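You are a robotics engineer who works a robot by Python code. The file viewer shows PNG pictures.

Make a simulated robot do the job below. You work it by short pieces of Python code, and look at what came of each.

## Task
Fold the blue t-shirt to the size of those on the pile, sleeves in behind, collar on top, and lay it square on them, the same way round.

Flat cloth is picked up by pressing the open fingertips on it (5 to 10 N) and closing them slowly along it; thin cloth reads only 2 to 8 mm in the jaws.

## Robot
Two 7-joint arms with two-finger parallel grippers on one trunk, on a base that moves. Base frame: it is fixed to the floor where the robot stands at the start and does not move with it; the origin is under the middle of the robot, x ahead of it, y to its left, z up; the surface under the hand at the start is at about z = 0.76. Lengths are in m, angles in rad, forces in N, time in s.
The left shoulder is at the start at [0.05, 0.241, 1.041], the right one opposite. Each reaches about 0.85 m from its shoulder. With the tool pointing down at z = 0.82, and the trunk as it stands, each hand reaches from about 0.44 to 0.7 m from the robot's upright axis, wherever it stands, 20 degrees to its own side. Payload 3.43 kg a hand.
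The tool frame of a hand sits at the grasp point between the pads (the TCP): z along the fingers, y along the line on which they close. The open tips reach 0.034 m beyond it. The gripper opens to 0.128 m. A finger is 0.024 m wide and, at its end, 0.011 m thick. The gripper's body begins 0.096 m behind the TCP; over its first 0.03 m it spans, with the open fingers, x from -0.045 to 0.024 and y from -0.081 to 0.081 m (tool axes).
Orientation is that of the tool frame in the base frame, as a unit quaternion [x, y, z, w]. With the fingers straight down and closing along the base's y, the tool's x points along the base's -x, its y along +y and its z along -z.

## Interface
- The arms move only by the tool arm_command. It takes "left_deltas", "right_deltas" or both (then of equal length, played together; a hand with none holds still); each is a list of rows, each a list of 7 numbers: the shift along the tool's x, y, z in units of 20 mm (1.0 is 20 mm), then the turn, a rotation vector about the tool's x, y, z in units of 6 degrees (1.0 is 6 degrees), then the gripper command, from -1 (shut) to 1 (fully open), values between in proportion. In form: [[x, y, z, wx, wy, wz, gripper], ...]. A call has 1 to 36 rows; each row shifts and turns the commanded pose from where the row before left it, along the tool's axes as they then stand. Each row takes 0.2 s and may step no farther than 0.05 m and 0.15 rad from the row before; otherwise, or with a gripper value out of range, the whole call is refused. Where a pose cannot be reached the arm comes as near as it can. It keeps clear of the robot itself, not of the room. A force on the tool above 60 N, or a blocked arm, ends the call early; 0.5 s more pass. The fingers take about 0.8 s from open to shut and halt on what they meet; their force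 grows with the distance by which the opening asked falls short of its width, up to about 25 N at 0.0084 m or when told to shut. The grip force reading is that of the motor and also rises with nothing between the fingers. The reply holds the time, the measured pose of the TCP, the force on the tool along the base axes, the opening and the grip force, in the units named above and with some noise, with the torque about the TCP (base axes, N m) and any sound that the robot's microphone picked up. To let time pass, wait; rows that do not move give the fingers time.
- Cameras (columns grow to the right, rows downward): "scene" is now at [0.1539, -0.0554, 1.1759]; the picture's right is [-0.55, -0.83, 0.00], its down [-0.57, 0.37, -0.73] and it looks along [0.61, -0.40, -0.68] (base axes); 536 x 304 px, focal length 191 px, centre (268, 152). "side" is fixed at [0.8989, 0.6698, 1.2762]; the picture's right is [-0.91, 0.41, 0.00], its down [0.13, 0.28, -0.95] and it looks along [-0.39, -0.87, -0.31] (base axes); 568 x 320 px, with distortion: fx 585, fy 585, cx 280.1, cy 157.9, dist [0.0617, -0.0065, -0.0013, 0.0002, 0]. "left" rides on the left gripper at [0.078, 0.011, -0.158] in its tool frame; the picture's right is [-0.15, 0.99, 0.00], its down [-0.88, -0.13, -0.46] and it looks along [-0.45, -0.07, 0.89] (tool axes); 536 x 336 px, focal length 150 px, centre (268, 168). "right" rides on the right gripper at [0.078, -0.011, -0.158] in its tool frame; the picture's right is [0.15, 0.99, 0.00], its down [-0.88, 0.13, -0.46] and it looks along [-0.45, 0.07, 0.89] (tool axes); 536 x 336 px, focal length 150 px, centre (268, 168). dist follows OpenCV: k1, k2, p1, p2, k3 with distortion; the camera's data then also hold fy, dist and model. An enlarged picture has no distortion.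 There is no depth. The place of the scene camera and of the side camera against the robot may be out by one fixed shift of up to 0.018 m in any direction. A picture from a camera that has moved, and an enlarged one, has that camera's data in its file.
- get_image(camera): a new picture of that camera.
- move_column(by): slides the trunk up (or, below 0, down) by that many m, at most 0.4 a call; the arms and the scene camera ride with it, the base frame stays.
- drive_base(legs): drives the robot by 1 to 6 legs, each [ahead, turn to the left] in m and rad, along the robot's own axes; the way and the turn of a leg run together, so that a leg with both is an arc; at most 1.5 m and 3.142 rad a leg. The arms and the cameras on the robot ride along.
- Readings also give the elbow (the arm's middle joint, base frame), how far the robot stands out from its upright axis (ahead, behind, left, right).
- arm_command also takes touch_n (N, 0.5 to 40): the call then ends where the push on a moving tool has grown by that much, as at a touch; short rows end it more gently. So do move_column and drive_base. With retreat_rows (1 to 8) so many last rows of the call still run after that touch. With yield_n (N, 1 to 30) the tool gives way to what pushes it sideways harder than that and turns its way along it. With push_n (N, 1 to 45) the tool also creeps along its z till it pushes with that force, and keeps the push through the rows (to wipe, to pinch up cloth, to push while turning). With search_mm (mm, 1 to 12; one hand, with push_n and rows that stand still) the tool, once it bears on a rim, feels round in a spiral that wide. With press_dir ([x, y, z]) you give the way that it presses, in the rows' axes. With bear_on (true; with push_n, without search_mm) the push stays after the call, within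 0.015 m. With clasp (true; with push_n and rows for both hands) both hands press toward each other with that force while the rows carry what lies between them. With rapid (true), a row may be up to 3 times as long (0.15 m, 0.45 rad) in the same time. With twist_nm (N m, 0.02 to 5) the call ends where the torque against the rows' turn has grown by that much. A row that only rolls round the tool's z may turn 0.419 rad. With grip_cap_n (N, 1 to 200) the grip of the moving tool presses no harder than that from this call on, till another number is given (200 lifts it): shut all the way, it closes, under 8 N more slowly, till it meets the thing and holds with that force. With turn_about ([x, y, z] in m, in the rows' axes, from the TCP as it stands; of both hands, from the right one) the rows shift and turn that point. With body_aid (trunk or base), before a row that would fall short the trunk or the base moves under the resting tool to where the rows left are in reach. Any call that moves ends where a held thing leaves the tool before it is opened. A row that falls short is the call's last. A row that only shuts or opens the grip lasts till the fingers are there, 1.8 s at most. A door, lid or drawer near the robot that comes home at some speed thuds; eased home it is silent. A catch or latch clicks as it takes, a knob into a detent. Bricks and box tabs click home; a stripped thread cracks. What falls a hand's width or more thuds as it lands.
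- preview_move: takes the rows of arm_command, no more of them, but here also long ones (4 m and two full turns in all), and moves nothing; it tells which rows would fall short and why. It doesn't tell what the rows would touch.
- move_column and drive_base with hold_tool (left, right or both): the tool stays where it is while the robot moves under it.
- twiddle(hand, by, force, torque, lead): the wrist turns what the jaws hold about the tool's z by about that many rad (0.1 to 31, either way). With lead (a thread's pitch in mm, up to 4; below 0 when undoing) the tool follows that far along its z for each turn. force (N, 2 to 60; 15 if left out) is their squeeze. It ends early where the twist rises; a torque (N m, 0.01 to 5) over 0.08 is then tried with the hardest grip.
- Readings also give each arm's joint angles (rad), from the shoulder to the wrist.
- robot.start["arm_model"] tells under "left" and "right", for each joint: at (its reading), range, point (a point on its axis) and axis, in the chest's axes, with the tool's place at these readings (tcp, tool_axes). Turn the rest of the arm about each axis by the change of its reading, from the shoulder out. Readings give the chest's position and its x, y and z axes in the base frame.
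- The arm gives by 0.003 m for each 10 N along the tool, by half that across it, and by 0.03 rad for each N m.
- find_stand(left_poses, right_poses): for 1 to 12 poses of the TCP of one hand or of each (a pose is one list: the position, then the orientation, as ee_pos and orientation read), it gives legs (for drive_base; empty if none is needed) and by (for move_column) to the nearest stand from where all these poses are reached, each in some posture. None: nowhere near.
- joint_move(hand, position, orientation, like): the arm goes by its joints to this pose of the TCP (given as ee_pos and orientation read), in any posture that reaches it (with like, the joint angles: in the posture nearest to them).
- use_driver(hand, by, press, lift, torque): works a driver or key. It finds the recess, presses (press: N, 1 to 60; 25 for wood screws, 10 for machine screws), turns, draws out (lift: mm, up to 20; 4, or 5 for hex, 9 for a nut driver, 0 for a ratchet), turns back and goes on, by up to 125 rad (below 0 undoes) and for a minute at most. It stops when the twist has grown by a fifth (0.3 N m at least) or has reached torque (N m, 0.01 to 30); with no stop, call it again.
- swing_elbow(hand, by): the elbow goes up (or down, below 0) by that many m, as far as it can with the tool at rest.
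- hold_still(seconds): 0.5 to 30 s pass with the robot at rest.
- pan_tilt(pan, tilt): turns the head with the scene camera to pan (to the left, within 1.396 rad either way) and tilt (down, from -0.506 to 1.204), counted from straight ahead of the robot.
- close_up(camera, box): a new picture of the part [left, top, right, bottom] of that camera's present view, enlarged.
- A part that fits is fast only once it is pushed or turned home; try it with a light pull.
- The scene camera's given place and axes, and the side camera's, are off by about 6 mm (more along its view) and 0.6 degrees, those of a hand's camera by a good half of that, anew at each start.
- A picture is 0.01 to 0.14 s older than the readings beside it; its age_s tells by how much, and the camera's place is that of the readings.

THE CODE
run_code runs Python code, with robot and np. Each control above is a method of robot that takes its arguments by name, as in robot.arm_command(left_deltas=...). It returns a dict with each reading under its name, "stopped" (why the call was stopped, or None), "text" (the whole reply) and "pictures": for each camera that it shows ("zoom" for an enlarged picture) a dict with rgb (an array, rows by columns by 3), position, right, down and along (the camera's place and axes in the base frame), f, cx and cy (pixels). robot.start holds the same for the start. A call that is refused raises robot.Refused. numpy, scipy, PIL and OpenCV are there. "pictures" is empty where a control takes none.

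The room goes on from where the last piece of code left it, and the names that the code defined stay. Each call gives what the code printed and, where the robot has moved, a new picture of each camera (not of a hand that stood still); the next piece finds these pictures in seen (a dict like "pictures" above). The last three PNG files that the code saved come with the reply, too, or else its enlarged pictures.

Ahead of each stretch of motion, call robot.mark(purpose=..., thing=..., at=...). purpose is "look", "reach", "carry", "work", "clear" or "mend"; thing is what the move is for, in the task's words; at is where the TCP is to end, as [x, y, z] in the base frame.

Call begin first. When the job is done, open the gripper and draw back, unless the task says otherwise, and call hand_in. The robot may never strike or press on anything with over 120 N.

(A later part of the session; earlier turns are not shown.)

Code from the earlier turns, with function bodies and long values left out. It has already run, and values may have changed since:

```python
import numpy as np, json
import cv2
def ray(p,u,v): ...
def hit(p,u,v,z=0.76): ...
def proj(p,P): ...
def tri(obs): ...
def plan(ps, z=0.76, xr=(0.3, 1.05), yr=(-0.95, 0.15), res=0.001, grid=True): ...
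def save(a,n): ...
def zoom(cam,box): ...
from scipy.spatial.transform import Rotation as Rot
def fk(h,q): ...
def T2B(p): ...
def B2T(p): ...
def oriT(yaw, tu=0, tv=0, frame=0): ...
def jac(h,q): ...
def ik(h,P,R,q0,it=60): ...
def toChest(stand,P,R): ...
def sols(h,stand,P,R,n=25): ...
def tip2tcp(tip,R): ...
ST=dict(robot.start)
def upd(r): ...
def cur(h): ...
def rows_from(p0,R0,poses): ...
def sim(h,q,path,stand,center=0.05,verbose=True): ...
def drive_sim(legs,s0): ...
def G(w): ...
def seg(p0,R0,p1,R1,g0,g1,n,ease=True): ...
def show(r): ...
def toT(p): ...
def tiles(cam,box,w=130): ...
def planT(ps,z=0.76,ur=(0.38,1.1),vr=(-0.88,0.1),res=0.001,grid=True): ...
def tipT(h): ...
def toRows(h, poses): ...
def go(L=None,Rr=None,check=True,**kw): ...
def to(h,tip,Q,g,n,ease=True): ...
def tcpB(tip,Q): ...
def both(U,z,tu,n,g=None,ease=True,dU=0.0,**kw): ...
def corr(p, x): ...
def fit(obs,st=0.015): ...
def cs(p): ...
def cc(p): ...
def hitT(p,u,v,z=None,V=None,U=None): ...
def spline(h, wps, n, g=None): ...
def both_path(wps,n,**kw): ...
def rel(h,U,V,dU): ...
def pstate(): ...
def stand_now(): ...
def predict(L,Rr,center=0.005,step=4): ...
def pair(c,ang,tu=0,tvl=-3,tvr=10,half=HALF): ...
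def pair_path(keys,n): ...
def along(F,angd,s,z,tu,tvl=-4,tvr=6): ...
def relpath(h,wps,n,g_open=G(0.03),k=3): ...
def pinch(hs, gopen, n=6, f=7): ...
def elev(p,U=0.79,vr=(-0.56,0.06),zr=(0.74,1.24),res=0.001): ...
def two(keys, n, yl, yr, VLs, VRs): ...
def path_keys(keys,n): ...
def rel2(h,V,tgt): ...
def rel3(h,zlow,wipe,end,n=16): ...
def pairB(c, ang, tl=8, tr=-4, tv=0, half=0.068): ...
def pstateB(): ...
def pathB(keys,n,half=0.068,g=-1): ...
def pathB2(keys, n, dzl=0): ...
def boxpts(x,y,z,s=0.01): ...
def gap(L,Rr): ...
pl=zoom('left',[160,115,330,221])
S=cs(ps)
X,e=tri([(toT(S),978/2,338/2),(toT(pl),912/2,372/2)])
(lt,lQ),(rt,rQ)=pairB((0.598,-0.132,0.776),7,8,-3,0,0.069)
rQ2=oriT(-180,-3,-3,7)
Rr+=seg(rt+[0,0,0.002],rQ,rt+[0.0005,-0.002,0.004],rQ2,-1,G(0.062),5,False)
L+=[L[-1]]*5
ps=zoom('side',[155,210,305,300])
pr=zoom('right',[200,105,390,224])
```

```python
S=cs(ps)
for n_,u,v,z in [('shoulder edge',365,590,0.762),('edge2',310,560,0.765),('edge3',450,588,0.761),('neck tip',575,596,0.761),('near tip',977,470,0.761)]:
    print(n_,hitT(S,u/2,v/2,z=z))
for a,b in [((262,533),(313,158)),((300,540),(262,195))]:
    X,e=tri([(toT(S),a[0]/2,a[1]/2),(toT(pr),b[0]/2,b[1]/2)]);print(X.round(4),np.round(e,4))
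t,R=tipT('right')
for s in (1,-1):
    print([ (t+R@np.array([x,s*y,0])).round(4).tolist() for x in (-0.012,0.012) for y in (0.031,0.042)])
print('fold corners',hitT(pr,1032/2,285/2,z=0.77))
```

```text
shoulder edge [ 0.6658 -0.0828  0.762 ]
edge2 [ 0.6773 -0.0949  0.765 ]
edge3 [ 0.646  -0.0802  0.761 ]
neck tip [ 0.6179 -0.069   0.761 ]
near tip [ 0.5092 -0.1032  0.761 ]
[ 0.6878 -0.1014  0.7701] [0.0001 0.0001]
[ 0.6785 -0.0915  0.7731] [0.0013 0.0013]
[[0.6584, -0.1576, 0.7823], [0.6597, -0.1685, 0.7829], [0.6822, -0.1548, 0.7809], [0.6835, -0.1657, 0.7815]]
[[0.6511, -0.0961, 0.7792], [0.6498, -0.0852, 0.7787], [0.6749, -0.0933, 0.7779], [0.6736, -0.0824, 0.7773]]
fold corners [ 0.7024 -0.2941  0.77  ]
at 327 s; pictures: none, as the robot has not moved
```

```python
t,R=tipT('right')
robot.mark(purpose='mend',thing='far shoulder of the blue t-shirt',at=T2B(np.array([0.667,-0.127,0.802])).tolist())
r=go(None,to('right',[0.6665,-0.1275,0.772],R,G(0.062),3))
pinch(['right'],G(0.062),n=8,f=9)
ps=zoom('side',[155,210,305,300]);save(cv2.resize(ps['rgb'],None,fx=2,fy=2,interpolation=cv2.INTER_CUBIC),'a.png')
pr=zoom('right',[200,105,390,224]);save(cv2.resize((np.clip((pr['rgb']/255.)**0.7,0,1)*255).astype(np.uint8),None,fx=2,fy=2,interpolation=cv2.INTER_CUBIC),'b.png')
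```

```text
stopped None
left tipT [ 0.53   -0.1409  0.7761] z [ 0.14  0.02 -0.99] F [-0.5, -0.6, 0.7] gap 0.0087 24.9 q [1.328, 0.265, -1.777, 1.768, 1.154, -1.304, 1.192] elbT [0.328 0.098 1.112]
right tipT [ 0.6666 -0.1276  0.7723] z [-0.05 -0.06 -1.  ] F [-0.2, 0.7, 3.1] gap 0.0619 0.1 q [1.487, 0.117, -1.977, 1.033, -1.381, 1.232, 1.288] elbT [ 0.62  -0.384  1.156]
base [0.1207, -0.3613, 0.35] chest [0.1218, -0.3621, 1.1893] out [0.64, 0.28, 0.36, 0.33] t 328.4
right press [-0.4, 0.3, 8.5] [ 0.6666 -0.1276  0.7677]
stopped None
left tipT [ 0.5296 -0.1412  0.7764] z [ 0.14  0.02 -0.99] F [-0.4, -0.5, 0.7] gap 0.0087 25.0 q [1.328, 0.265, -1.777, 1.768, 1.152, -1.304, 1.192] elbT [0.328 0.098 1.112]
right tipT [ 0.667  -0.1282  0.7686] z [-0.04 -0.06 -1.  ] F [-0.5, -1.5, 8.4] gap 0.0114 24.9 q [1.48, 0.108, -1.981, 1.021, -1.386, 1.232, 1.288] elbT [ 0.619 -0.382  1.153]
base [0.1206, -0.3613, 0.35] chest [0.1213, -0.3624, 1.1893] out [0.64, 0.28, 0.36, 0.33] t 334.4
at 335 s; pictures: scene, right, side, a.png, b.png
```

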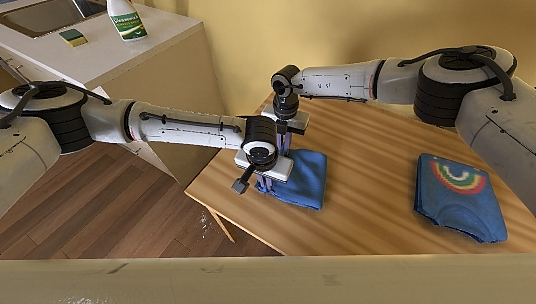

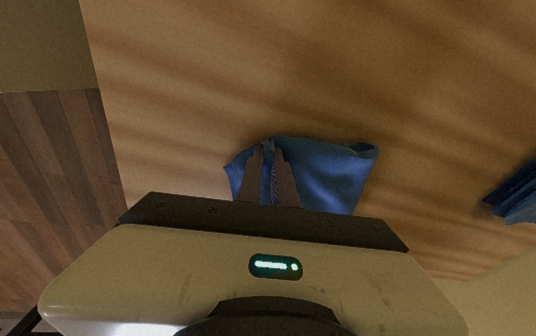

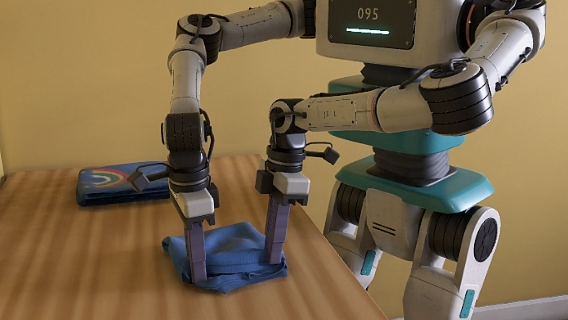

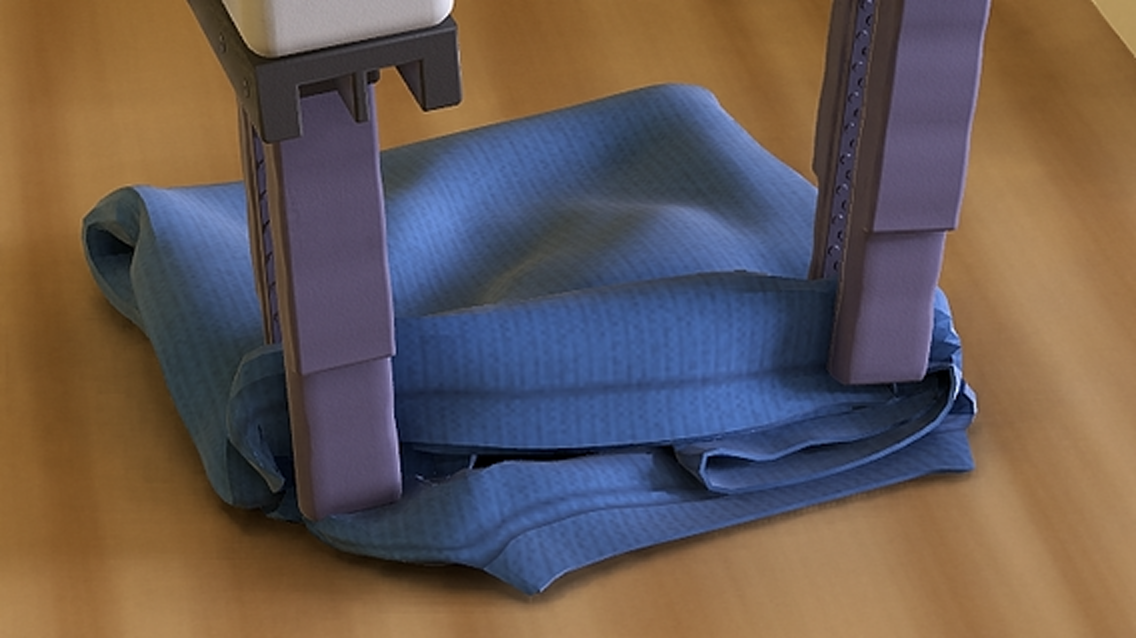

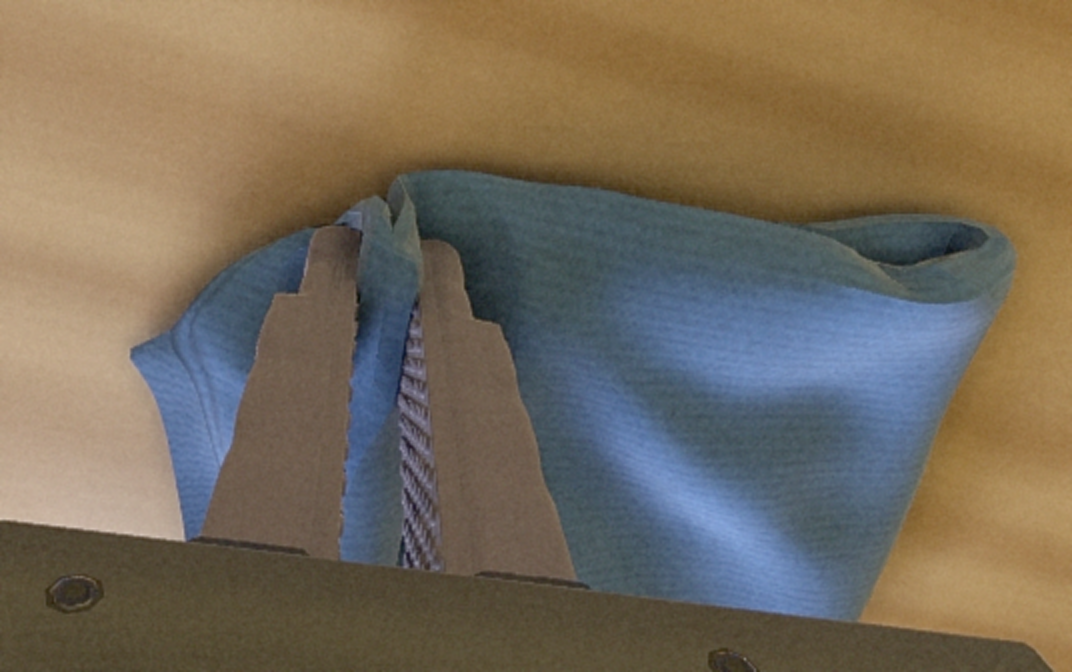

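```python
c,ang,half=pstateB();print(c,ang,half)
robot.mark(purpose='carry',thing='blue t-shirt',at=T2B(np.array([0.667,-0.14,0.88])).tolist())
(lt,lQ),(rt,rQ)=pairB((0.600,-0.148,0.85),5.5,8,-3,0,0.069)
L=to('left',lt,lQ,-1,8);Rr=to('right',rt,rQ,-1,8)
r=go(L,Rr)
ps=zoom('side',[155,200,305,290]);save(cv2.resize(ps['rgb'],None,fx=2,fy=2,interpolation=cv2.INTER_CUBIC),'a.png')
pr=zoom('right',[200,105,390,224]);save(cv2.resize((np.clip((pr['rgb']/255.)**0.7,0,1)*255).astype(np.uint8),None,fx=2,fy=2,interpolation=cv2.INTER_CUBIC),'b.png')
pl=zoom('left',[160,115,330,221]);save(cv2.resize(pl['rgb'],None,fx=2,fy=2,interpolation=cv2.INTER_CUBIC),'c.png')
```

```text
[ 0.59831516 -0.1346617   0.7725099 ] 5.404692201699638 0.06898176966782173
stopped None
left tipT [ 0.5318 -0.154   0.8499] z [ 0.14  0.01 -0.99] F [-0.4, 1.4, -1.2] gap 0.0087 25.1 q [1.447, 0.251, -1.679, 1.841, 1.288, -1.417, 1.208] elbT [0.339 0.097 1.151]
right tipT [ 0.6679 -0.142   0.8463] z [-0.06 -0.   -1.  ] F [0.0, 0.5, -1.9] gap 0.0106 24.9 q [1.632, 0.264, -1.923, 1.264, -1.349, 1.279, 1.368] elbT [ 0.638 -0.426  1.202]
base [0.1206, -0.3613, 0.35] chest [0.1219, -0.3622, 1.1903] out [0.63, 0.28, 0.35, 0.38] t 336.8
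at 337 s; pictures: scene, right, left, side, a.png, b.png, c.png
```

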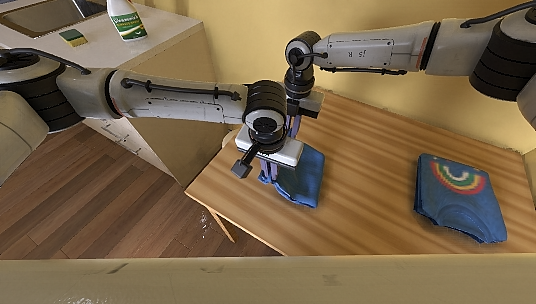

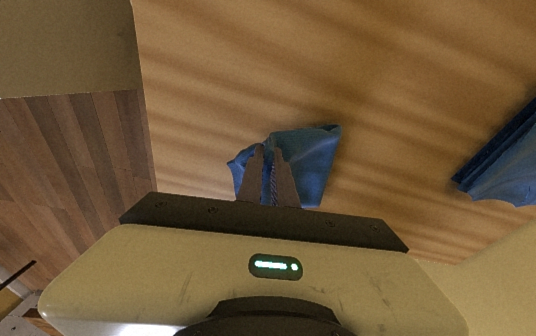

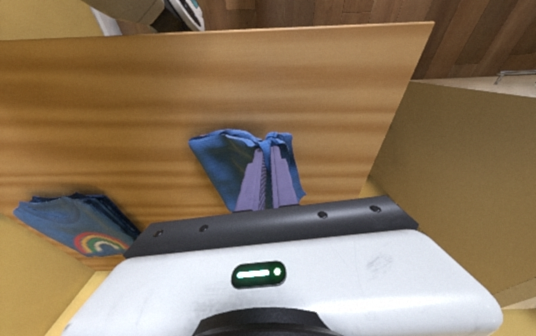

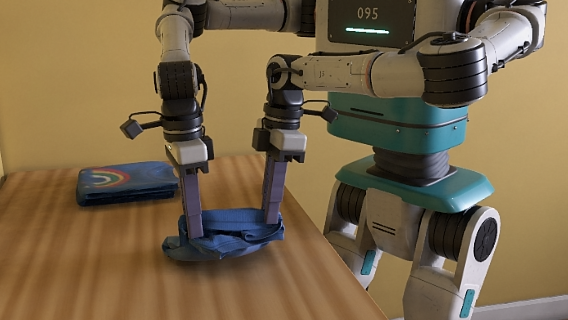

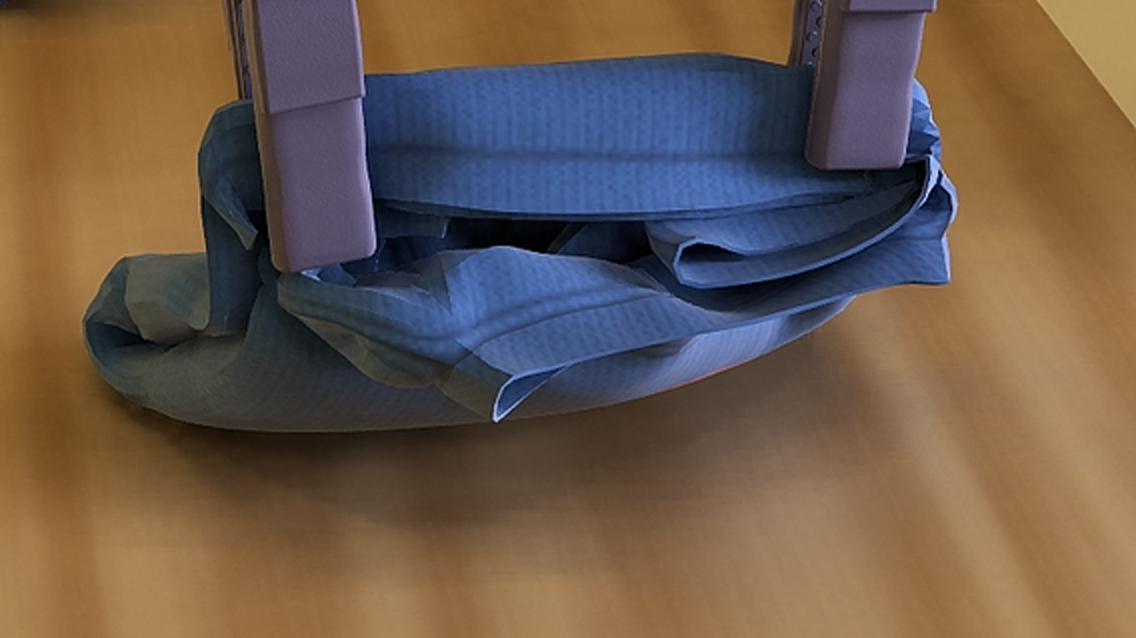

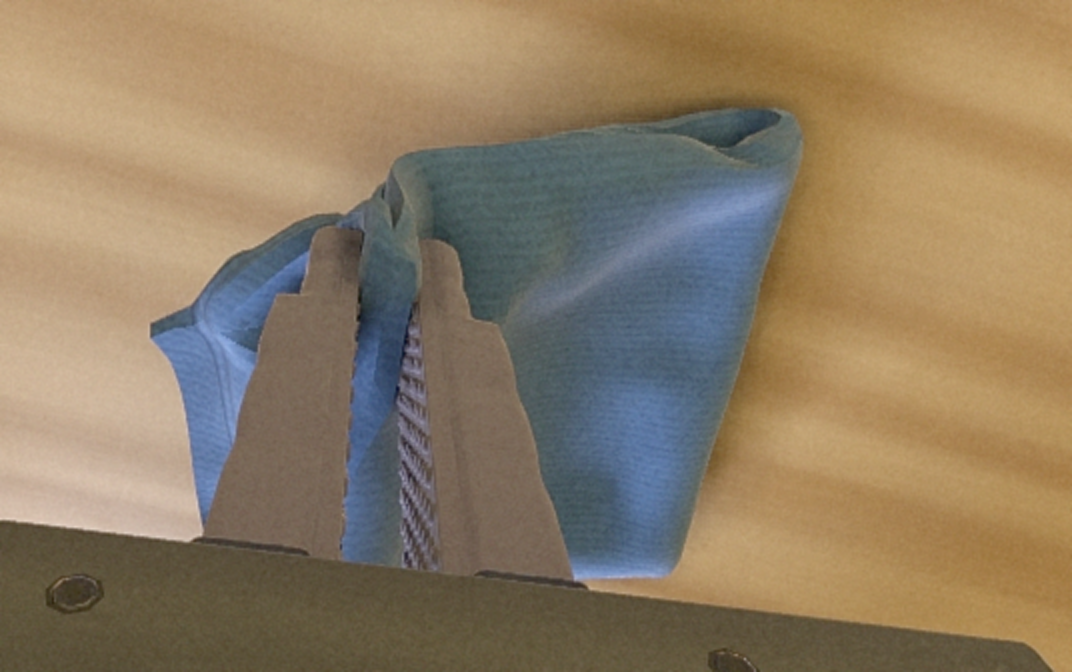

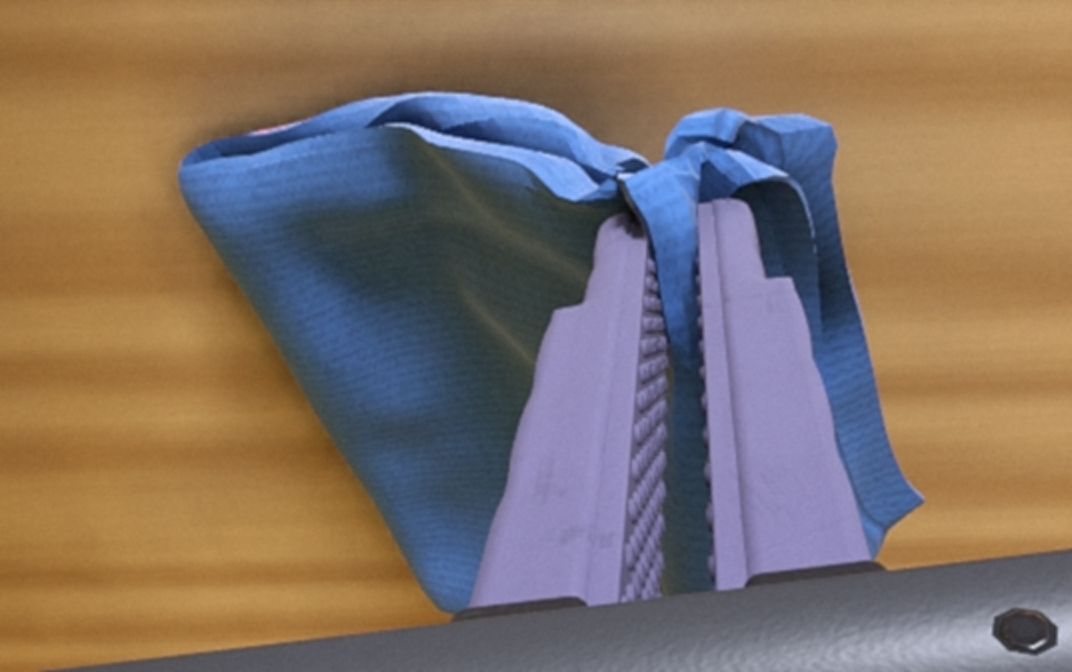

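```python
st=stand_now();print(st)
def ride(P,st0,st1):
    Rz=Rot.from_euler('z',st1[2]-st0[2],degrees=True).as_matrix()
    o0=np.array([st0[0],st0[1],st0[3]]);o1=np.array([st1[0],st1[1],st1[3]])
    return o1+Rz@(P[0]-o0),Rz@P[1]
for hd,dz in((-20,0.17),(-24,0.17),(-20,0.10)):
    st1=(st[0],st[1],hd,st[3]+dz);print('---',st1)
    l0=ride(tipT('left'),st,st1);r0=ride(tipT('right'),st,st1);print(l0[0].round(3),r0[0].round(3))
    c0=(l0[0]+r0[0])/2;a0=5.5+hd-st[2]
    keys=[(*c0,a0,8,-3,0),(0.76,-0.60,1.02,-68,6,-3,20),(0.885,-0.63,1.0,-86,8,-4,42),(0.86,-0.632,0.94,-86,8,-4,42),(0.77,-0.638,0.86,-86,8,-4,40),(0.69,-0.644,0.815,-86,8,-4,35)]
    for h,i in(('left',0),('right',1)):
        path=[(str(j),*pairB(k[:3],*k[3:],half=0.069)[i]) for j,k in enumerate(keys)]
        sim(h,ST[h+'_joint angles'],path,st1,center=0.005)
a,b=pairB((0.885,-0.63,1.0),-86,8,-4,42);print(a[0],a[1][:,2],b[0],b[1][:,2])
```

```text
(np.float64(0.18000845767012597), np.float64(-0.3371133417223686), np.float64(29.553522829578814), np.float64(1.1903))
--- (np.float64(0.18000845767012597), np.float64(-0.3371133417223686), -20, np.float64(1.3602999999999998))
[ 0.548 -0.486  1.02 ] [ 0.645 -0.582  1.016]
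left 0 True True [ 1.45  0.25 -1.69  1.85  1.28 -1.41  1.21] [ 0.61 -0.18  1.32]
left 1 True True [ 1.51 -0.02 -1.79  1.11  1.24 -1.37  0.39] [ 0.59 -0.26  1.34]
left 2 True True [ 1.38 -0.17 -1.94  0.62  0.95 -0.98  0.07] [ 0.56 -0.3   1.3 ]
left 3 True True [ 1.25 -0.22 -1.95  0.55  0.84 -0.93  0.15] [ 0.54 -0.3   1.26]
left 4 True True [ 1.1  -0.24 -2.    0.68  0.66 -1.    0.4 ] [ 0.52 -0.3   1.22]
left 5 True True [ 1.   -0.26 -1.97  0.77  0.59 -1.06  0.48] [ 0.51 -0.3   1.19]
right 0 True True [ 1.62  0.26 -1.9   1.26 -1.37  1.29  1.37] [ 0.41 -0.74  1.37]
right 1 True True [ 1.49  0.24 -1.76  0.75 -1.33  1.04  1.3 ] [ 0.41 -0.74  1.33]
right 2 True True [ 1.32  0.1  -1.65  0.4  -1.35  0.58  1.34] [ 0.42 -0.69  1.28]
right 3 True True [ 1.22  0.15 -1.66  0.47 -1.38  0.47  1.36] [ 0.41 -0.71  1.25]
right 4 True True [ 1.17  0.4  -1.91  0.91 -1.77  0.26  1.93] [ 0.36 -0.77  1.24]
right 5 True True [ 1.07  0.56 -1.86  1.13 -2.12  0.31  2.18] [ 0.32 -0.8   1.22]
--- (np.float64(0.18000845767012597), np.float64(-0.3371133417223686), -24, np.float64(1.3602999999999998))
[ 0.536 -0.511  1.02 ] [ 0.627 -0.614  1.016]
left 0 True True [ 1.45  0.25 -1.69  1.85  1.28 -1.41  1.21] [ 0.62 -0.21  1.32]
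left 1 True True [ 1.52  0.09 -1.8   1.22  1.24 -1.38  0.45] [ 0.61 -0.25  1.34]
left 2 True True [ 1.42 -0.03 -1.95  0.8   0.91 -1.03  0.18] [ 0.59 -0.29  1.31]
left 3 True True [ 1.29 -0.08 -1.96  0.74  0.8  -0.99  0.27] [ 0.58 -0.29  1.27]
left 4 True True [ 1.13 -0.13 -1.99  0.82  0.64 -1.06  0.48] [ 0.55 -0.3   1.22]
left 5 True True [ 1.02 -0.16 -1.97  0.88  0.58 -1.11  0.55] [ 0.53 -0.3   1.2 ]
right 0 True True [ 1.62  0.26 -1.9   1.26 -1.37  1.29  1.37] [ 0.38 -0.76  1.37]
right 1 True True [ 1.46  0.07 -1.73  0.53 -1.3   1.09  1.18] [ 0.41 -0.7   1.32]
right 2 False False [ 1.31 -0.08 -1.59  0.18 -1.28  0.63  1.17] [ 0.42 -0.66  1.28]
right 3 False False [ 1.19 -0.06 -1.48  0.18 -1.35  0.55  1.09] [ 0.41 -0.66  1.25]
right 4 False True [ 1.09  0.29 -1.72  0.77 -1.69  0.35  1.65] [ 0.34 -0.75  1.22]
right 5 True True [ 1.04  0.46 -1.78  1.03 -1.98  0.35  1.96] [ 0.3  -0.79  1.21]
--- (np.float64(0.18000845767012597), np.float64(-0.3371133417223686), -20, np.float64(1.2903))
[ 0.548 -0.486  0.95 ] [ 0.645 -0.582  0.946]
left 0 True True [ 1.45  0.25 -1.69  1.85  1.28 -1.41  1.21] [ 0.61 -0.18  1.25]
left 1 True True [ 1.63  0.01 -1.72  1.16  1.32 -1.47  0.36] [ 0.59 -0.25  1.3 ]
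left 2 True True [ 1.53 -0.1  -1.89  0.79  1.   -1.09  0.06] [ 0.58 -0.28  1.27]
left 3 True True [ 1.42 -0.11 -1.92  0.81  0.88 -1.07  0.18] [ 0.57 -0.28  1.24]
left 4 True True [ 1.28 -0.14 -1.96  0.98  0.73 -1.16  0.43] [ 0.56 -0.28  1.2 ]
left 5 True True [ 1.17 -0.16 -1.95  1.07  0.67 -1.22  0.52] [ 0.55 -0.29  1.17]
right 0 True True [ 1.62  0.26 -1.9   1.26 -1.37  1.29  1.37] [ 0.41 -0.74  1.3 ]
right 1 True True [ 1.61  0.27 -1.74  0.82 -1.3   1.15  1.35] [ 0.41 -0.75  1.3 ]
right 2 True True [ 1.46  0.22 -1.72  0.65 -1.42  0.65  1.57] [ 0.41 -0.73  1.25]
right 3 True True [ 1.38  0.29 -1.77  0.77 -1.51  0.53  1.66] [ 0.4  -0.75  1.23]
right 4 True True [ 1.32  0.52 -1.92  1.16 -1.92  0.38  2.13] [ 0.35 -0.8   1.21]
right 5 True True [ 1.23  0.67 -1.88  1.37 -2.14  0.44  2.27] [ 0.31 -0.83  1.2 ]
[ 0.88025656 -0.56216564  1.        ] [ 0.67471525 -0.05649764 -0.73591259] [ 0.88974344 -0.69783436  1.        ] [ 0.66388452  0.09838908 -0.74133456]
at 337 s; pictures: none, as the robot has not moved
```

```python
robot.mark(purpose='carry',thing='blue t-shirt',at=T2B(np.array([0.645,-0.582,1.05])).tolist())
r=upd(robot.move_column(by=0.17));show(r);print(r['text'][:200])
ps=zoom('side',[130,130,330,290]);save(cv2.resize(ps['rgb'],None,fx=2,fy=2,interpolation=cv2.INTER_CUBIC),'a.png')
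```

```text
stopped None
left tipT [ 0.532  -0.1535  0.8889] z [ 0.14  0.01 -0.99] F [-0.1, -0.6, -0.6] gap 0.0087 25.4 q [1.449, 0.253, -1.682, 1.841, 1.288, -1.414, 1.208] elbT [0.337 0.098 1.191]
right tipT [ 0.6679 -0.1422  0.8858] z [-0.06 -0.01 -1.  ] F [-0.1, 0.6, -1.5] gap 0.0106 25.0 q [1.63, 0.264, -1.923, 1.262, -1.349, 1.281, 1.368] elbT [ 0.638 -0.426  1.241]
base [0.1207, -0.3613, 0.35] chest [0.1221, -0.3621, 1.2304] out [0.63, 0.28, 0.35, 0.38] t 338.2
time: 338.2
left_ee_pos: [0.4946, -0.2388, 0.9226]
left_orientation: [0.03, 0.997, -0.004, 0.07]
left_wrist_force: [-0.1, -0.6, -0.6]
left_ft_torque: [0.0, -0.16, 0.03]
left_finger_gap: 0.0087
left_fi
at 338 s; pictures: scene, right, left, side, a.png
```

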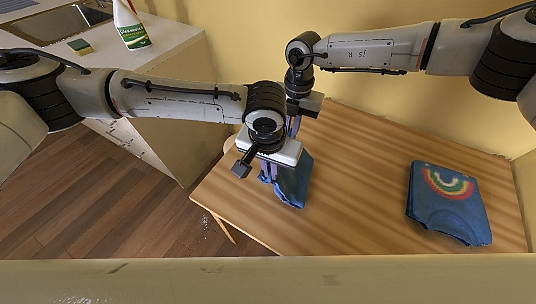

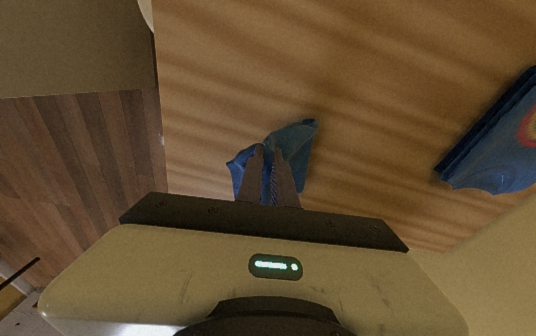

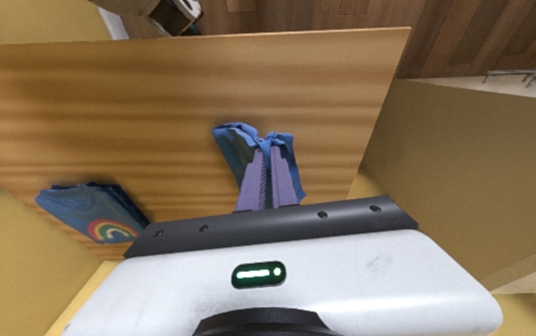

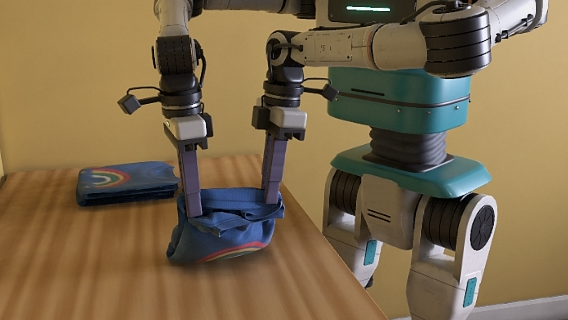

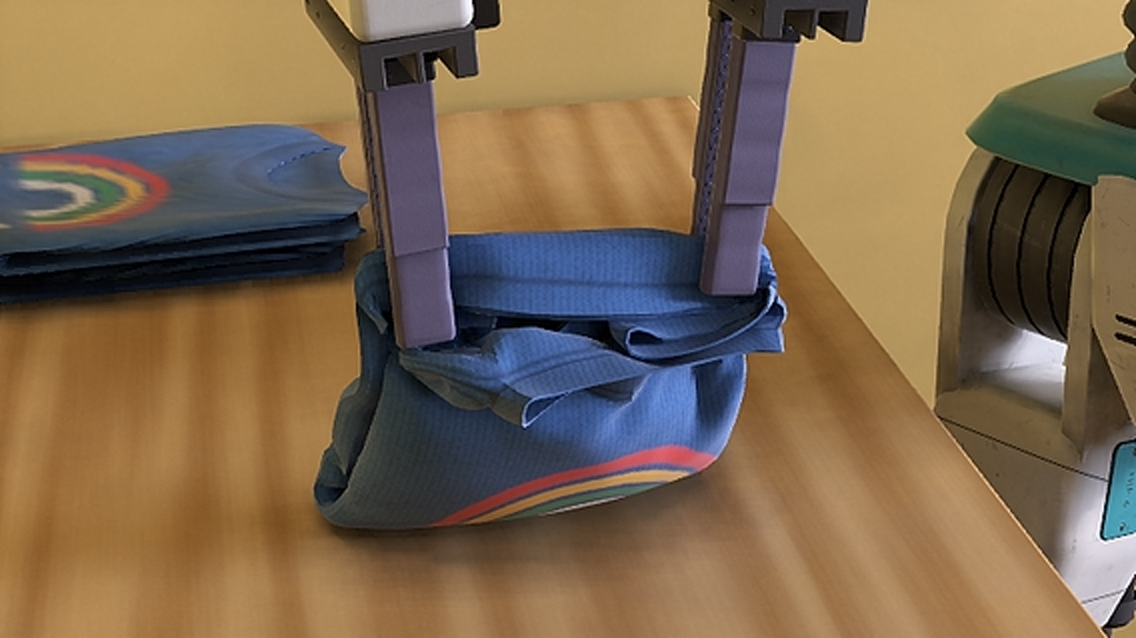

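```python
st=stand_now();print(st)
lift=pairB((0.64,-0.18,1.025),0,10,0,10,0.069)
qs={}
for h,i in(('left',0),('right',1)):
    qs[h]=sim(h,ST[h+'_joint angles'],[('lift',*lift[i])],st,center=0.005)
for u0,hd in((0.14,-20),(0.14,-18),(0.16,-22)):
    st1=(u0,st[1]-0.003,hd,st[3]);print('---',st1)
    l0=ride(lift[0],st,st1);r0=ride(lift[1],st,st1);print(l0[0].round(3),r0[0].round(3))
    c0=(l0[0]+r0[0])/2;a0=0+hd-st[2]
    keys=[(*c0,a0,10,0,10),(0.76,-0.60,1.02,-70,10,0,30),(0.885,-0.63,0.99,-86,12,2,48),(0.86,-0.632,0.93,-86,12,2,46),(0.77,-0.638,0.855,-86,12,2,35),(0.69,-0.644,0.815,-86,12,2,18)]
    for h,i in(('left',0),('right',1)):
        path=[(str(j),*pairB(k[:3],*k[3:],half=0.069)[i]) for j,k in enumerate(keys)]
        sim(h,qs[h],path,st1,center=0.005)
print(gap([pairB(k[:3],*k[3:],half=0.069)[0] for k in keys],[pairB(k[:3],*k[3:],half=0.069)[1] for k in keys]))
```

```text
(np.float64(0.18018921002984734), np.float64(-0.33698170364104274), np.float64(29.553522829578814), np.float64(1.2304))
left lift True True [ 1.73  0.02 -1.54  1.66  1.5  -1.67  1.13] [0.38 0.04 1.28]
right lift True True [ 1.86  0.56 -1.8   1.5  -1.3   1.34  1.42] [ 0.64 -0.52  1.3 ]
--- (0.14, np.float64(-0.33998170364104274), -20, np.float64(1.2304))
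[ 0.513 -0.536  1.025] [ 0.603 -0.641  1.025]
left 0 True True [ 1.75  0.02 -1.56  1.66  1.51 -1.65  1.13] [ 0.55 -0.25  1.28]
left 1 True True [ 1.75  0.02 -1.78  1.2   1.26 -1.46  0.38] [ 0.55 -0.25  1.28]
left 2 True True [ 1.59 -0.08 -1.92  0.78  0.97 -1.03  0.11] [ 0.54 -0.28  1.23]
left 3 True True [ 1.49 -0.07 -1.92  0.82  0.88 -1.02  0.2 ] [ 0.54 -0.27  1.2 ]
left 4 True True [ 1.4  -0.02 -1.88  1.04  0.89 -1.08  0.28] [ 0.55 -0.26  1.17]
left 5 True True [ 1.33  0.03 -1.77  1.1   1.1  -1.09  0.13] [ 0.55 -0.24  1.15]
right 0 True True [ 1.85  0.56 -1.79  1.5  -1.31  1.35  1.42] [ 0.3  -0.81  1.3 ]
right 1 True True [ 1.67  0.31 -1.71  0.89 -1.36  1.03  1.42] [ 0.36 -0.76  1.26]
right 2 True True [ 1.5   0.11 -1.71  0.51 -1.49  0.6   1.55] [ 0.39 -0.7   1.21]
right 3 True True [ 1.44  0.18 -1.78  0.65 -1.59  0.53  1.69] [ 0.38 -0.72  1.19]
right 4 True True [ 1.44  0.37 -1.9   1.01 -1.75  0.61  1.97] [ 0.35 -0.77  1.19]
right 5 True True [ 1.44  0.4  -1.9   1.07 -1.63  0.89  1.89] [ 0.34 -0.78  1.19]
--- (0.14, np.float64(-0.33998170364104274), -18, np.float64(1.2304))
[ 0.52  -0.522  1.025] [ 0.613 -0.624  1.025]
left 0 True True [ 1.75  0.02 -1.56  1.66  1.51 -1.65  1.13] [ 0.55 -0.23  1.28]
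left 1 True True [ 1.74 -0.03 -1.77  1.15  1.26 -1.45  0.35] [ 0.54 -0.25  1.28]
left 2 True True [ 1.57 -0.15 -1.91  0.68  0.98 -1.01  0.06] [ 0.53 -0.28  1.22]
left 3 True True [ 1.48 -0.14 -1.91  0.74  0.9  -1.    0.15] [ 0.53 -0.28  1.2 ]
left 4 True True [ 1.39 -0.07 -1.87  0.98  0.9  -1.06  0.24] [ 0.54 -0.26  1.17]
left 5 True True [ 1.32 -0.03 -1.76  1.04  1.1  -1.09  0.09] [ 0.54 -0.25  1.15]
right 0 True True [ 1.85  0.56 -1.79  1.5  -1.31  1.35  1.42] [ 0.32 -0.81  1.3 ]
right 1 True True [ 1.68  0.38 -1.72  0.97 -1.37  1.02  1.46] [ 0.36 -0.77  1.26]
right 2 True True [ 1.52  0.2  -1.75  0.63 -1.55  0.59  1.66] [ 0.39 -0.72  1.21]
right 3 True True [ 1.46  0.26 -1.8   0.75 -1.65  0.52  1.78] [ 0.38 -0.74  1.19]
right 4 True True [ 1.45  0.43 -1.9   1.08 -1.79  0.62  2.02] [ 0.35 -0.78  1.19]
right 5 True True [ 1.44  0.46 -1.9   1.12 -1.66  0.88  1.93] [ 0.34 -0.79  1.19]
--- (0.16, np.float64(-0.33998170364104274), -22, np.float64(1.2304))
[ 0.526 -0.548  1.025] [ 0.612 -0.657  1.025]
left 0 True True [ 1.75  0.02 -1.56  1.66  1.51 -1.65  1.13] [ 0.57 -0.26  1.28]
left 1 True True [ 1.77  0.08 -1.78  1.32  1.26 -1.49  0.48] [ 0.58 -0.24  1.29]
left 2 True True [ 1.63  0.02 -1.94  0.98  0.93 -1.1   0.23] [ 0.58 -0.26  1.24]
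left 3 True True [ 1.53  0.01 -1.94  1.    0.85 -1.09  0.32] [ 0.58 -0.26  1.21]
left 4 True True [ 1.42  0.04 -1.9   1.17  0.87 -1.13  0.39] [ 0.58 -0.25  1.18]
left 5 True True [ 1.35  0.09 -1.79  1.23  1.07 -1.11  0.24] [ 0.58 -0.24  1.16]
right 0 True True [ 1.85  0.56 -1.79  1.5  -1.31  1.35  1.42] [ 0.31 -0.82  1.3 ]
right 1 True True [ 1.68  0.33 -1.72  0.99 -1.37  1.02  1.47] [ 0.36 -0.77  1.26]
right 2 True True [ 1.53  0.15 -1.75  0.67 -1.57  0.59  1.68] [ 0.39 -0.72  1.21]
right 3 True True [ 1.46  0.21 -1.81  0.78 -1.67  0.52  1.8 ] [ 0.38 -0.74  1.19]
right 4 True True [ 1.45  0.38 -1.9   1.09 -1.81  0.62  2.02] [ 0.35 -0.78  1.19]
right 5 True True [ 1.44  0.41 -1.91  1.14 -1.67  0.89  1.93] [ 0.34 -0.79  1.19]
[0.069 0.061 0.053 0.054 0.059 0.066]
at 338 s; pictures: none, as the robot has not moved
```

```python
c,ang,half=pstateB()
keys=[(*c,ang,8,-3,0),(0.608,-0.158,0.96,4,8,-2,3),(0.70,-0.15,1.03,-12,10,0,15)]
L,Rr=pathB(keys,14,half=0.069)
print(gap(L,Rr));predict(L,Rr,step=7)
robot.mark(purpose='carry',thing='blue t-shirt',at=T2B(tip2tcp(*Rr[-1][:2])).tolist())
r=go(L,Rr)
st=stand_now();st1=(0.14,st[1]-0.003,-20,st[3])
print('elbow after turn',ride((B2T(ST['right_elbow']),np.eye(3)),st,st1)[0],ride(tipT('right'),st,st1)[0])
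ps=zoom('side',[80,80,320,260]);save(cv2.resize(ps['rgb'],None,fx=2,fy=2,interpolation=cv2.INTER_CUBIC),'a.png')
```

```text
[0.073 0.073 0.072 0.072 0.071 0.07  0.069 0.069 0.068 0.068 0.068 0.067
 0.067 0.067]
left 6 True True [ 1.62  0.16 -1.58  1.78  1.46 -1.58  1.17] [0.36 0.07 1.25]
left 13 True True [ 1.75  0.01 -1.6   1.46  1.44 -1.61  0.74] [0.38 0.03 1.29]
right 6 True True [ 1.78  0.4  -1.84  1.39 -1.31  1.35  1.41] [ 0.64 -0.47  1.29]
right 13 True True [ 1.82  0.54 -1.78  1.32 -1.32  1.28  1.48] [ 0.65 -0.51  1.29]
stopped None
left tipT [ 0.6325 -0.1359  1.0311] z [ 0.22  0.22 -0.95] F [-0.8, -0.1, -0.8] gap 0.0084 25.3 q [1.721, 0.01, -1.569, 1.461, 1.407, -1.635, 0.731] elbT [0.379 0.034 1.279]
right tipT [ 0.7673 -0.1654  1.0302] z [ 0.06  0.26 -0.96] F [-1.0, 0.1, 0.9] gap 0.0106 24.7 q [1.826, 0.553, -1.798, 1.34, -1.318, 1.267, 1.48] elbT [ 0.647 -0.516  1.297]
base [0.1207, -0.3613, 0.35] chest [0.122, -0.3621, 1.2323] out [0.65, 0.28, 0.29, 0.46] t 341.4
elbow after turn [ 0.30652082 -0.81169411  1.297     ] [ 0.65153244 -0.67552209  1.03021247]
at 342 s; pictures: scene, right, left, side, a.png
```

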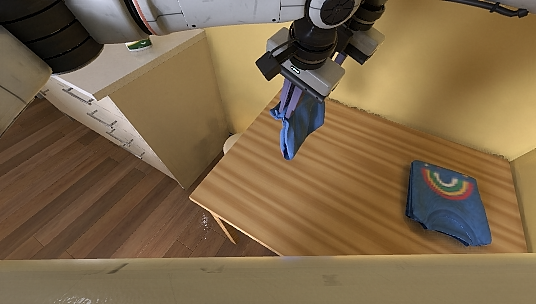

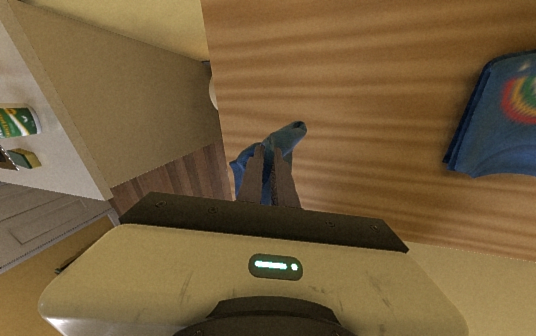

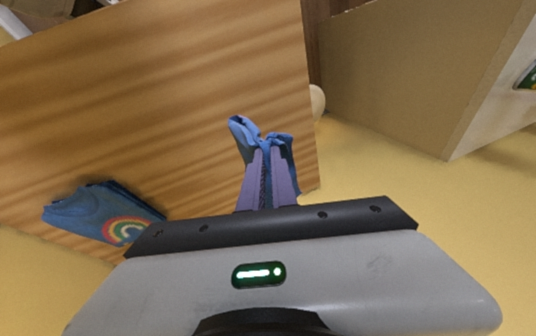

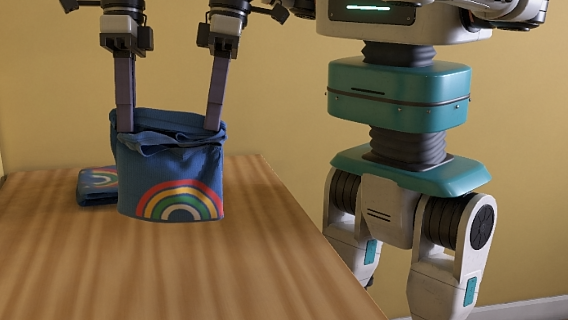

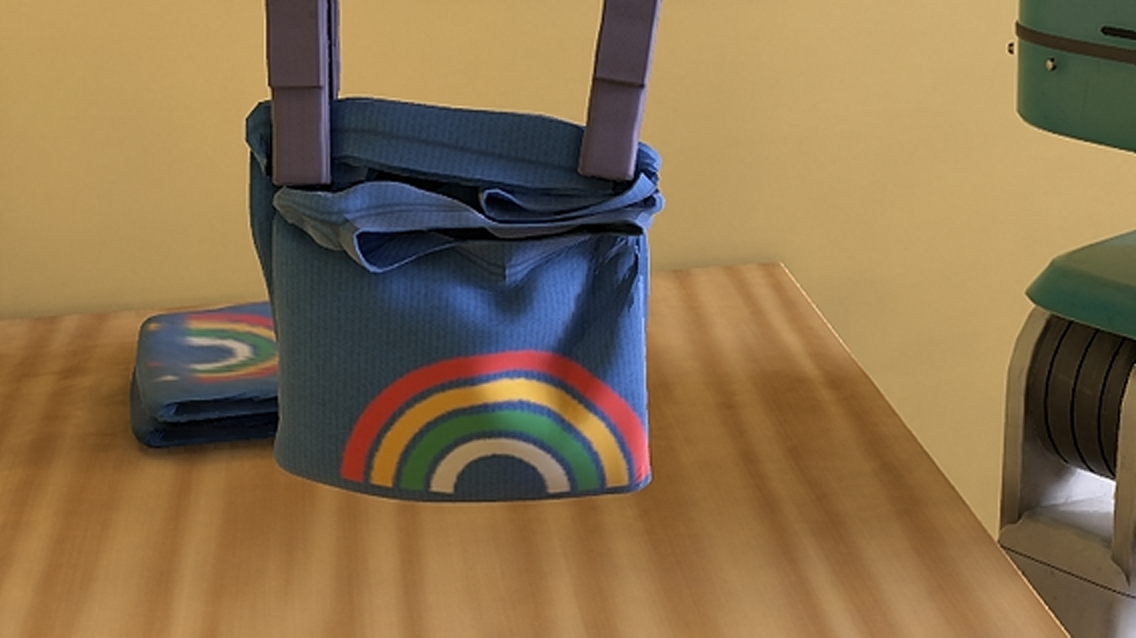

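```python
st=stand_now();st1=(0.14,st[1]-0.003,-20,st[3])
cr=ride((np.array([0.80,-0.615,1.03]),np.eye(3)),st1,st)[0];ar=-77+st[2]-st1[2];print(cr,ar)
c,ang,half=pstateB()
keys=[(*c,ang,10,0,15),(*cr,ar,11,1,36)]
L,Rr=pathB(keys,9,half=0.069)
print(gap(L,Rr));predict(L,Rr,step=9)
robot.mark(purpose='carry',thing='blue t-shirt',at=T2B(tip2tcp(*pairB((0.80,-0.615,1.03),-77,11,1,36,0.069)[1])).tolist())
r=go(L,Rr)
st=stand_now()
e=ride((B2T(ST['right_elbow']),np.eye(3)),st,st1)[0];print('elbow after turn',e)
if r is not None and e[1]>-0.785:
    r=upd(robot.drive_base(legs=[[-0.042,float(np.radians(st1[2]-st[2]))]]));show(r);print(stand_now(),pstateB())
ps=zoom('side',[40,70,260,235]);save(cv2.resize(ps['rgb'],None,fx=2,fy=2,interpolation=cv2.INTER_CUBIC),'a.png')
```

```text
[ 0.81753704 -0.01313404  1.03      ] -27.44647717042119
[0.067 0.066 0.065 0.064 0.063 0.061 0.06  0.059 0.059]
left 8 True True [ 1.71  0.01 -1.77  1.1   1.13 -1.37  0.23] [0.38 0.03 1.27]
right 8 True True [ 1.67  0.3  -1.73  0.86 -1.42  0.9   1.54] [ 0.64 -0.44  1.26]
stopped None
left tipT [0.7561 0.0179 1.029 ] z [ 0.41  0.45 -0.79] F [0.6, -1.1, -0.4] gap 0.0084 24.6 q [1.717, 0.007, -1.773, 1.098, 1.138, -1.365, 0.229] elbT [0.38  0.034 1.272]
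right tipT [ 0.878  -0.0443  1.03  ] z [ 0.28  0.52 -0.81] F [-1.6, 0.3, 0.7] gap 0.0103 23.4 q [1.684, 0.302, -1.766, 0.867, -1.382, 0.89, 1.538] elbT [ 0.64  -0.437  1.261]
base [0.1207, -0.3613, 0.35] chest [0.1221, -0.3621, 1.2304] out [0.77, 0.28, 0.29, 0.38] t 344.3
elbow after turn [ 0.36187367 -0.75502073  1.2629    ]
stopped None
left tipT [ 0.784 -0.549  1.029] z [ 0.61 -0.02 -0.79] F [-0.7, -1.8, -1.5] gap 0.008 24.2 q [1.717, 0.007, -1.772, 1.096, 1.136, -1.367, 0.229] elbT [ 0.552 -0.252  1.272]
right tipT [ 0.8157 -0.6825  1.0293] z [ 0.58  0.11 -0.81] F [0.5, 0.4, 1.0] gap 0.0099 22.9 q [1.686, 0.298, -1.772, 0.869, -1.389, 0.888, 1.55] elbT [ 0.363 -0.755  1.261]
base [0.0832, -0.36, -0.509] chest [0.0824, -0.3586, 1.2304] out [0.77, 0.28, 0.29, 0.38] t 347.1
(np.float64(0.14045600502830688), np.float64(-0.34008209398833134), np.float64(-19.6635517721589), np.float64(1.2304)) (array([ 0.79982066, -0.61575026,  1.02915276]), np.float64(-76.63795135382045), np.float64(0.06858031916927866))
at 347 s; pictures: scene, right, left, side, a.png
```

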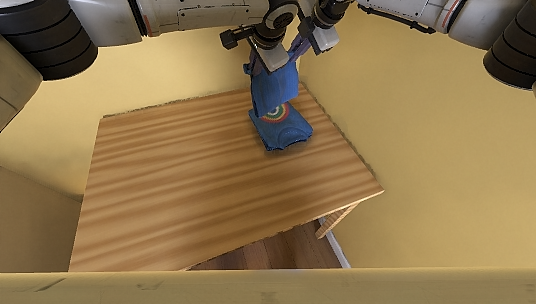

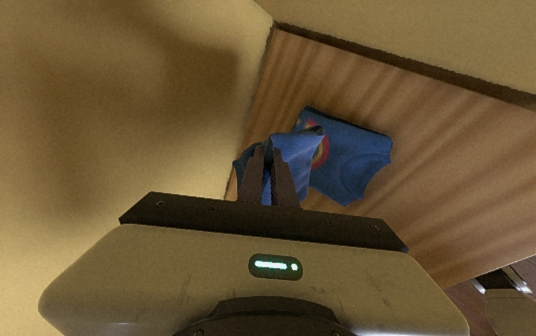

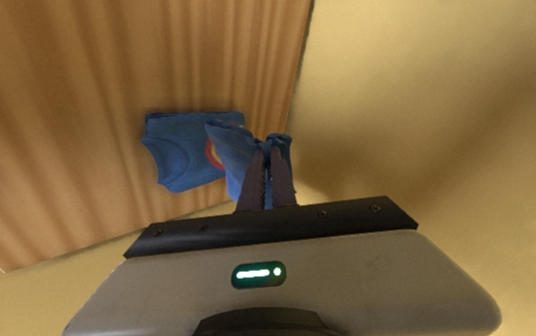

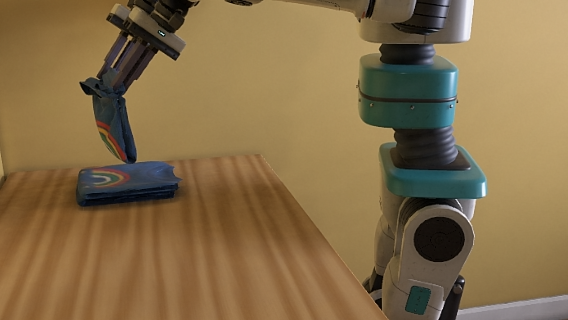

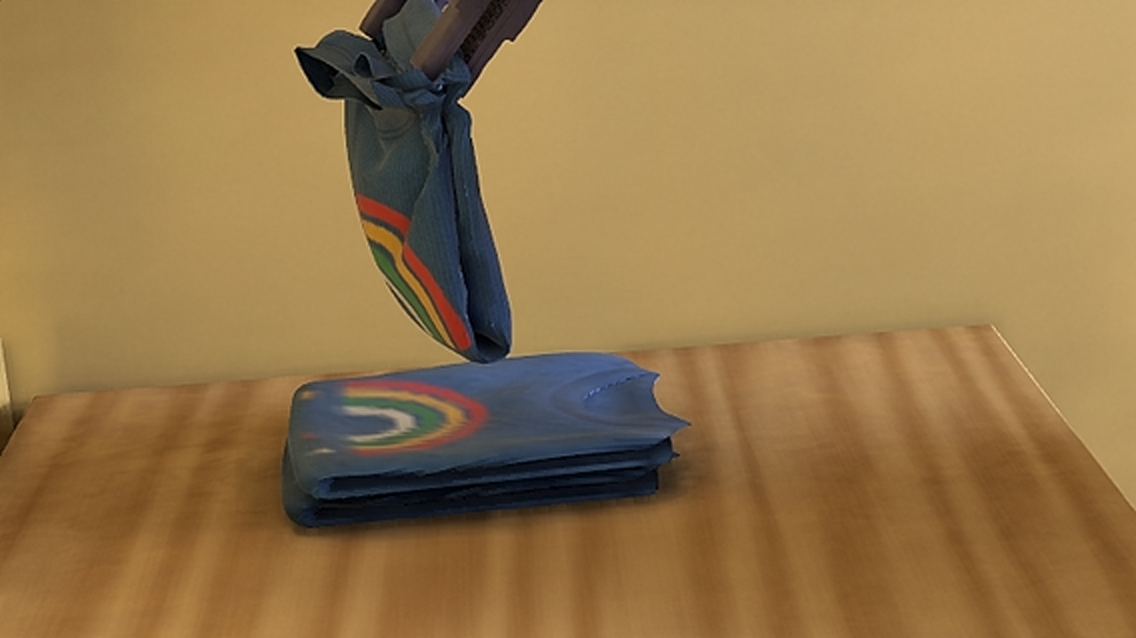

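```python
pl=zoom('left',[130,90,320,209]);pr=zoom('right',[220,95,410,214]);pc=zoom('scene',[225,45,405,165])
br=lambda p:cv2.resize((np.clip((p['rgb']/255.)**0.7,0,1)*255).astype(np.uint8),None,fx=2,fy=2,interpolation=cv2.INTER_CUBIC)
save(br(pl),'a.png');save(br(pr),'b.png');save(br(pc),'c.png')
```

```text
at 348 s; pictures: a.png, b.png, c.png
```

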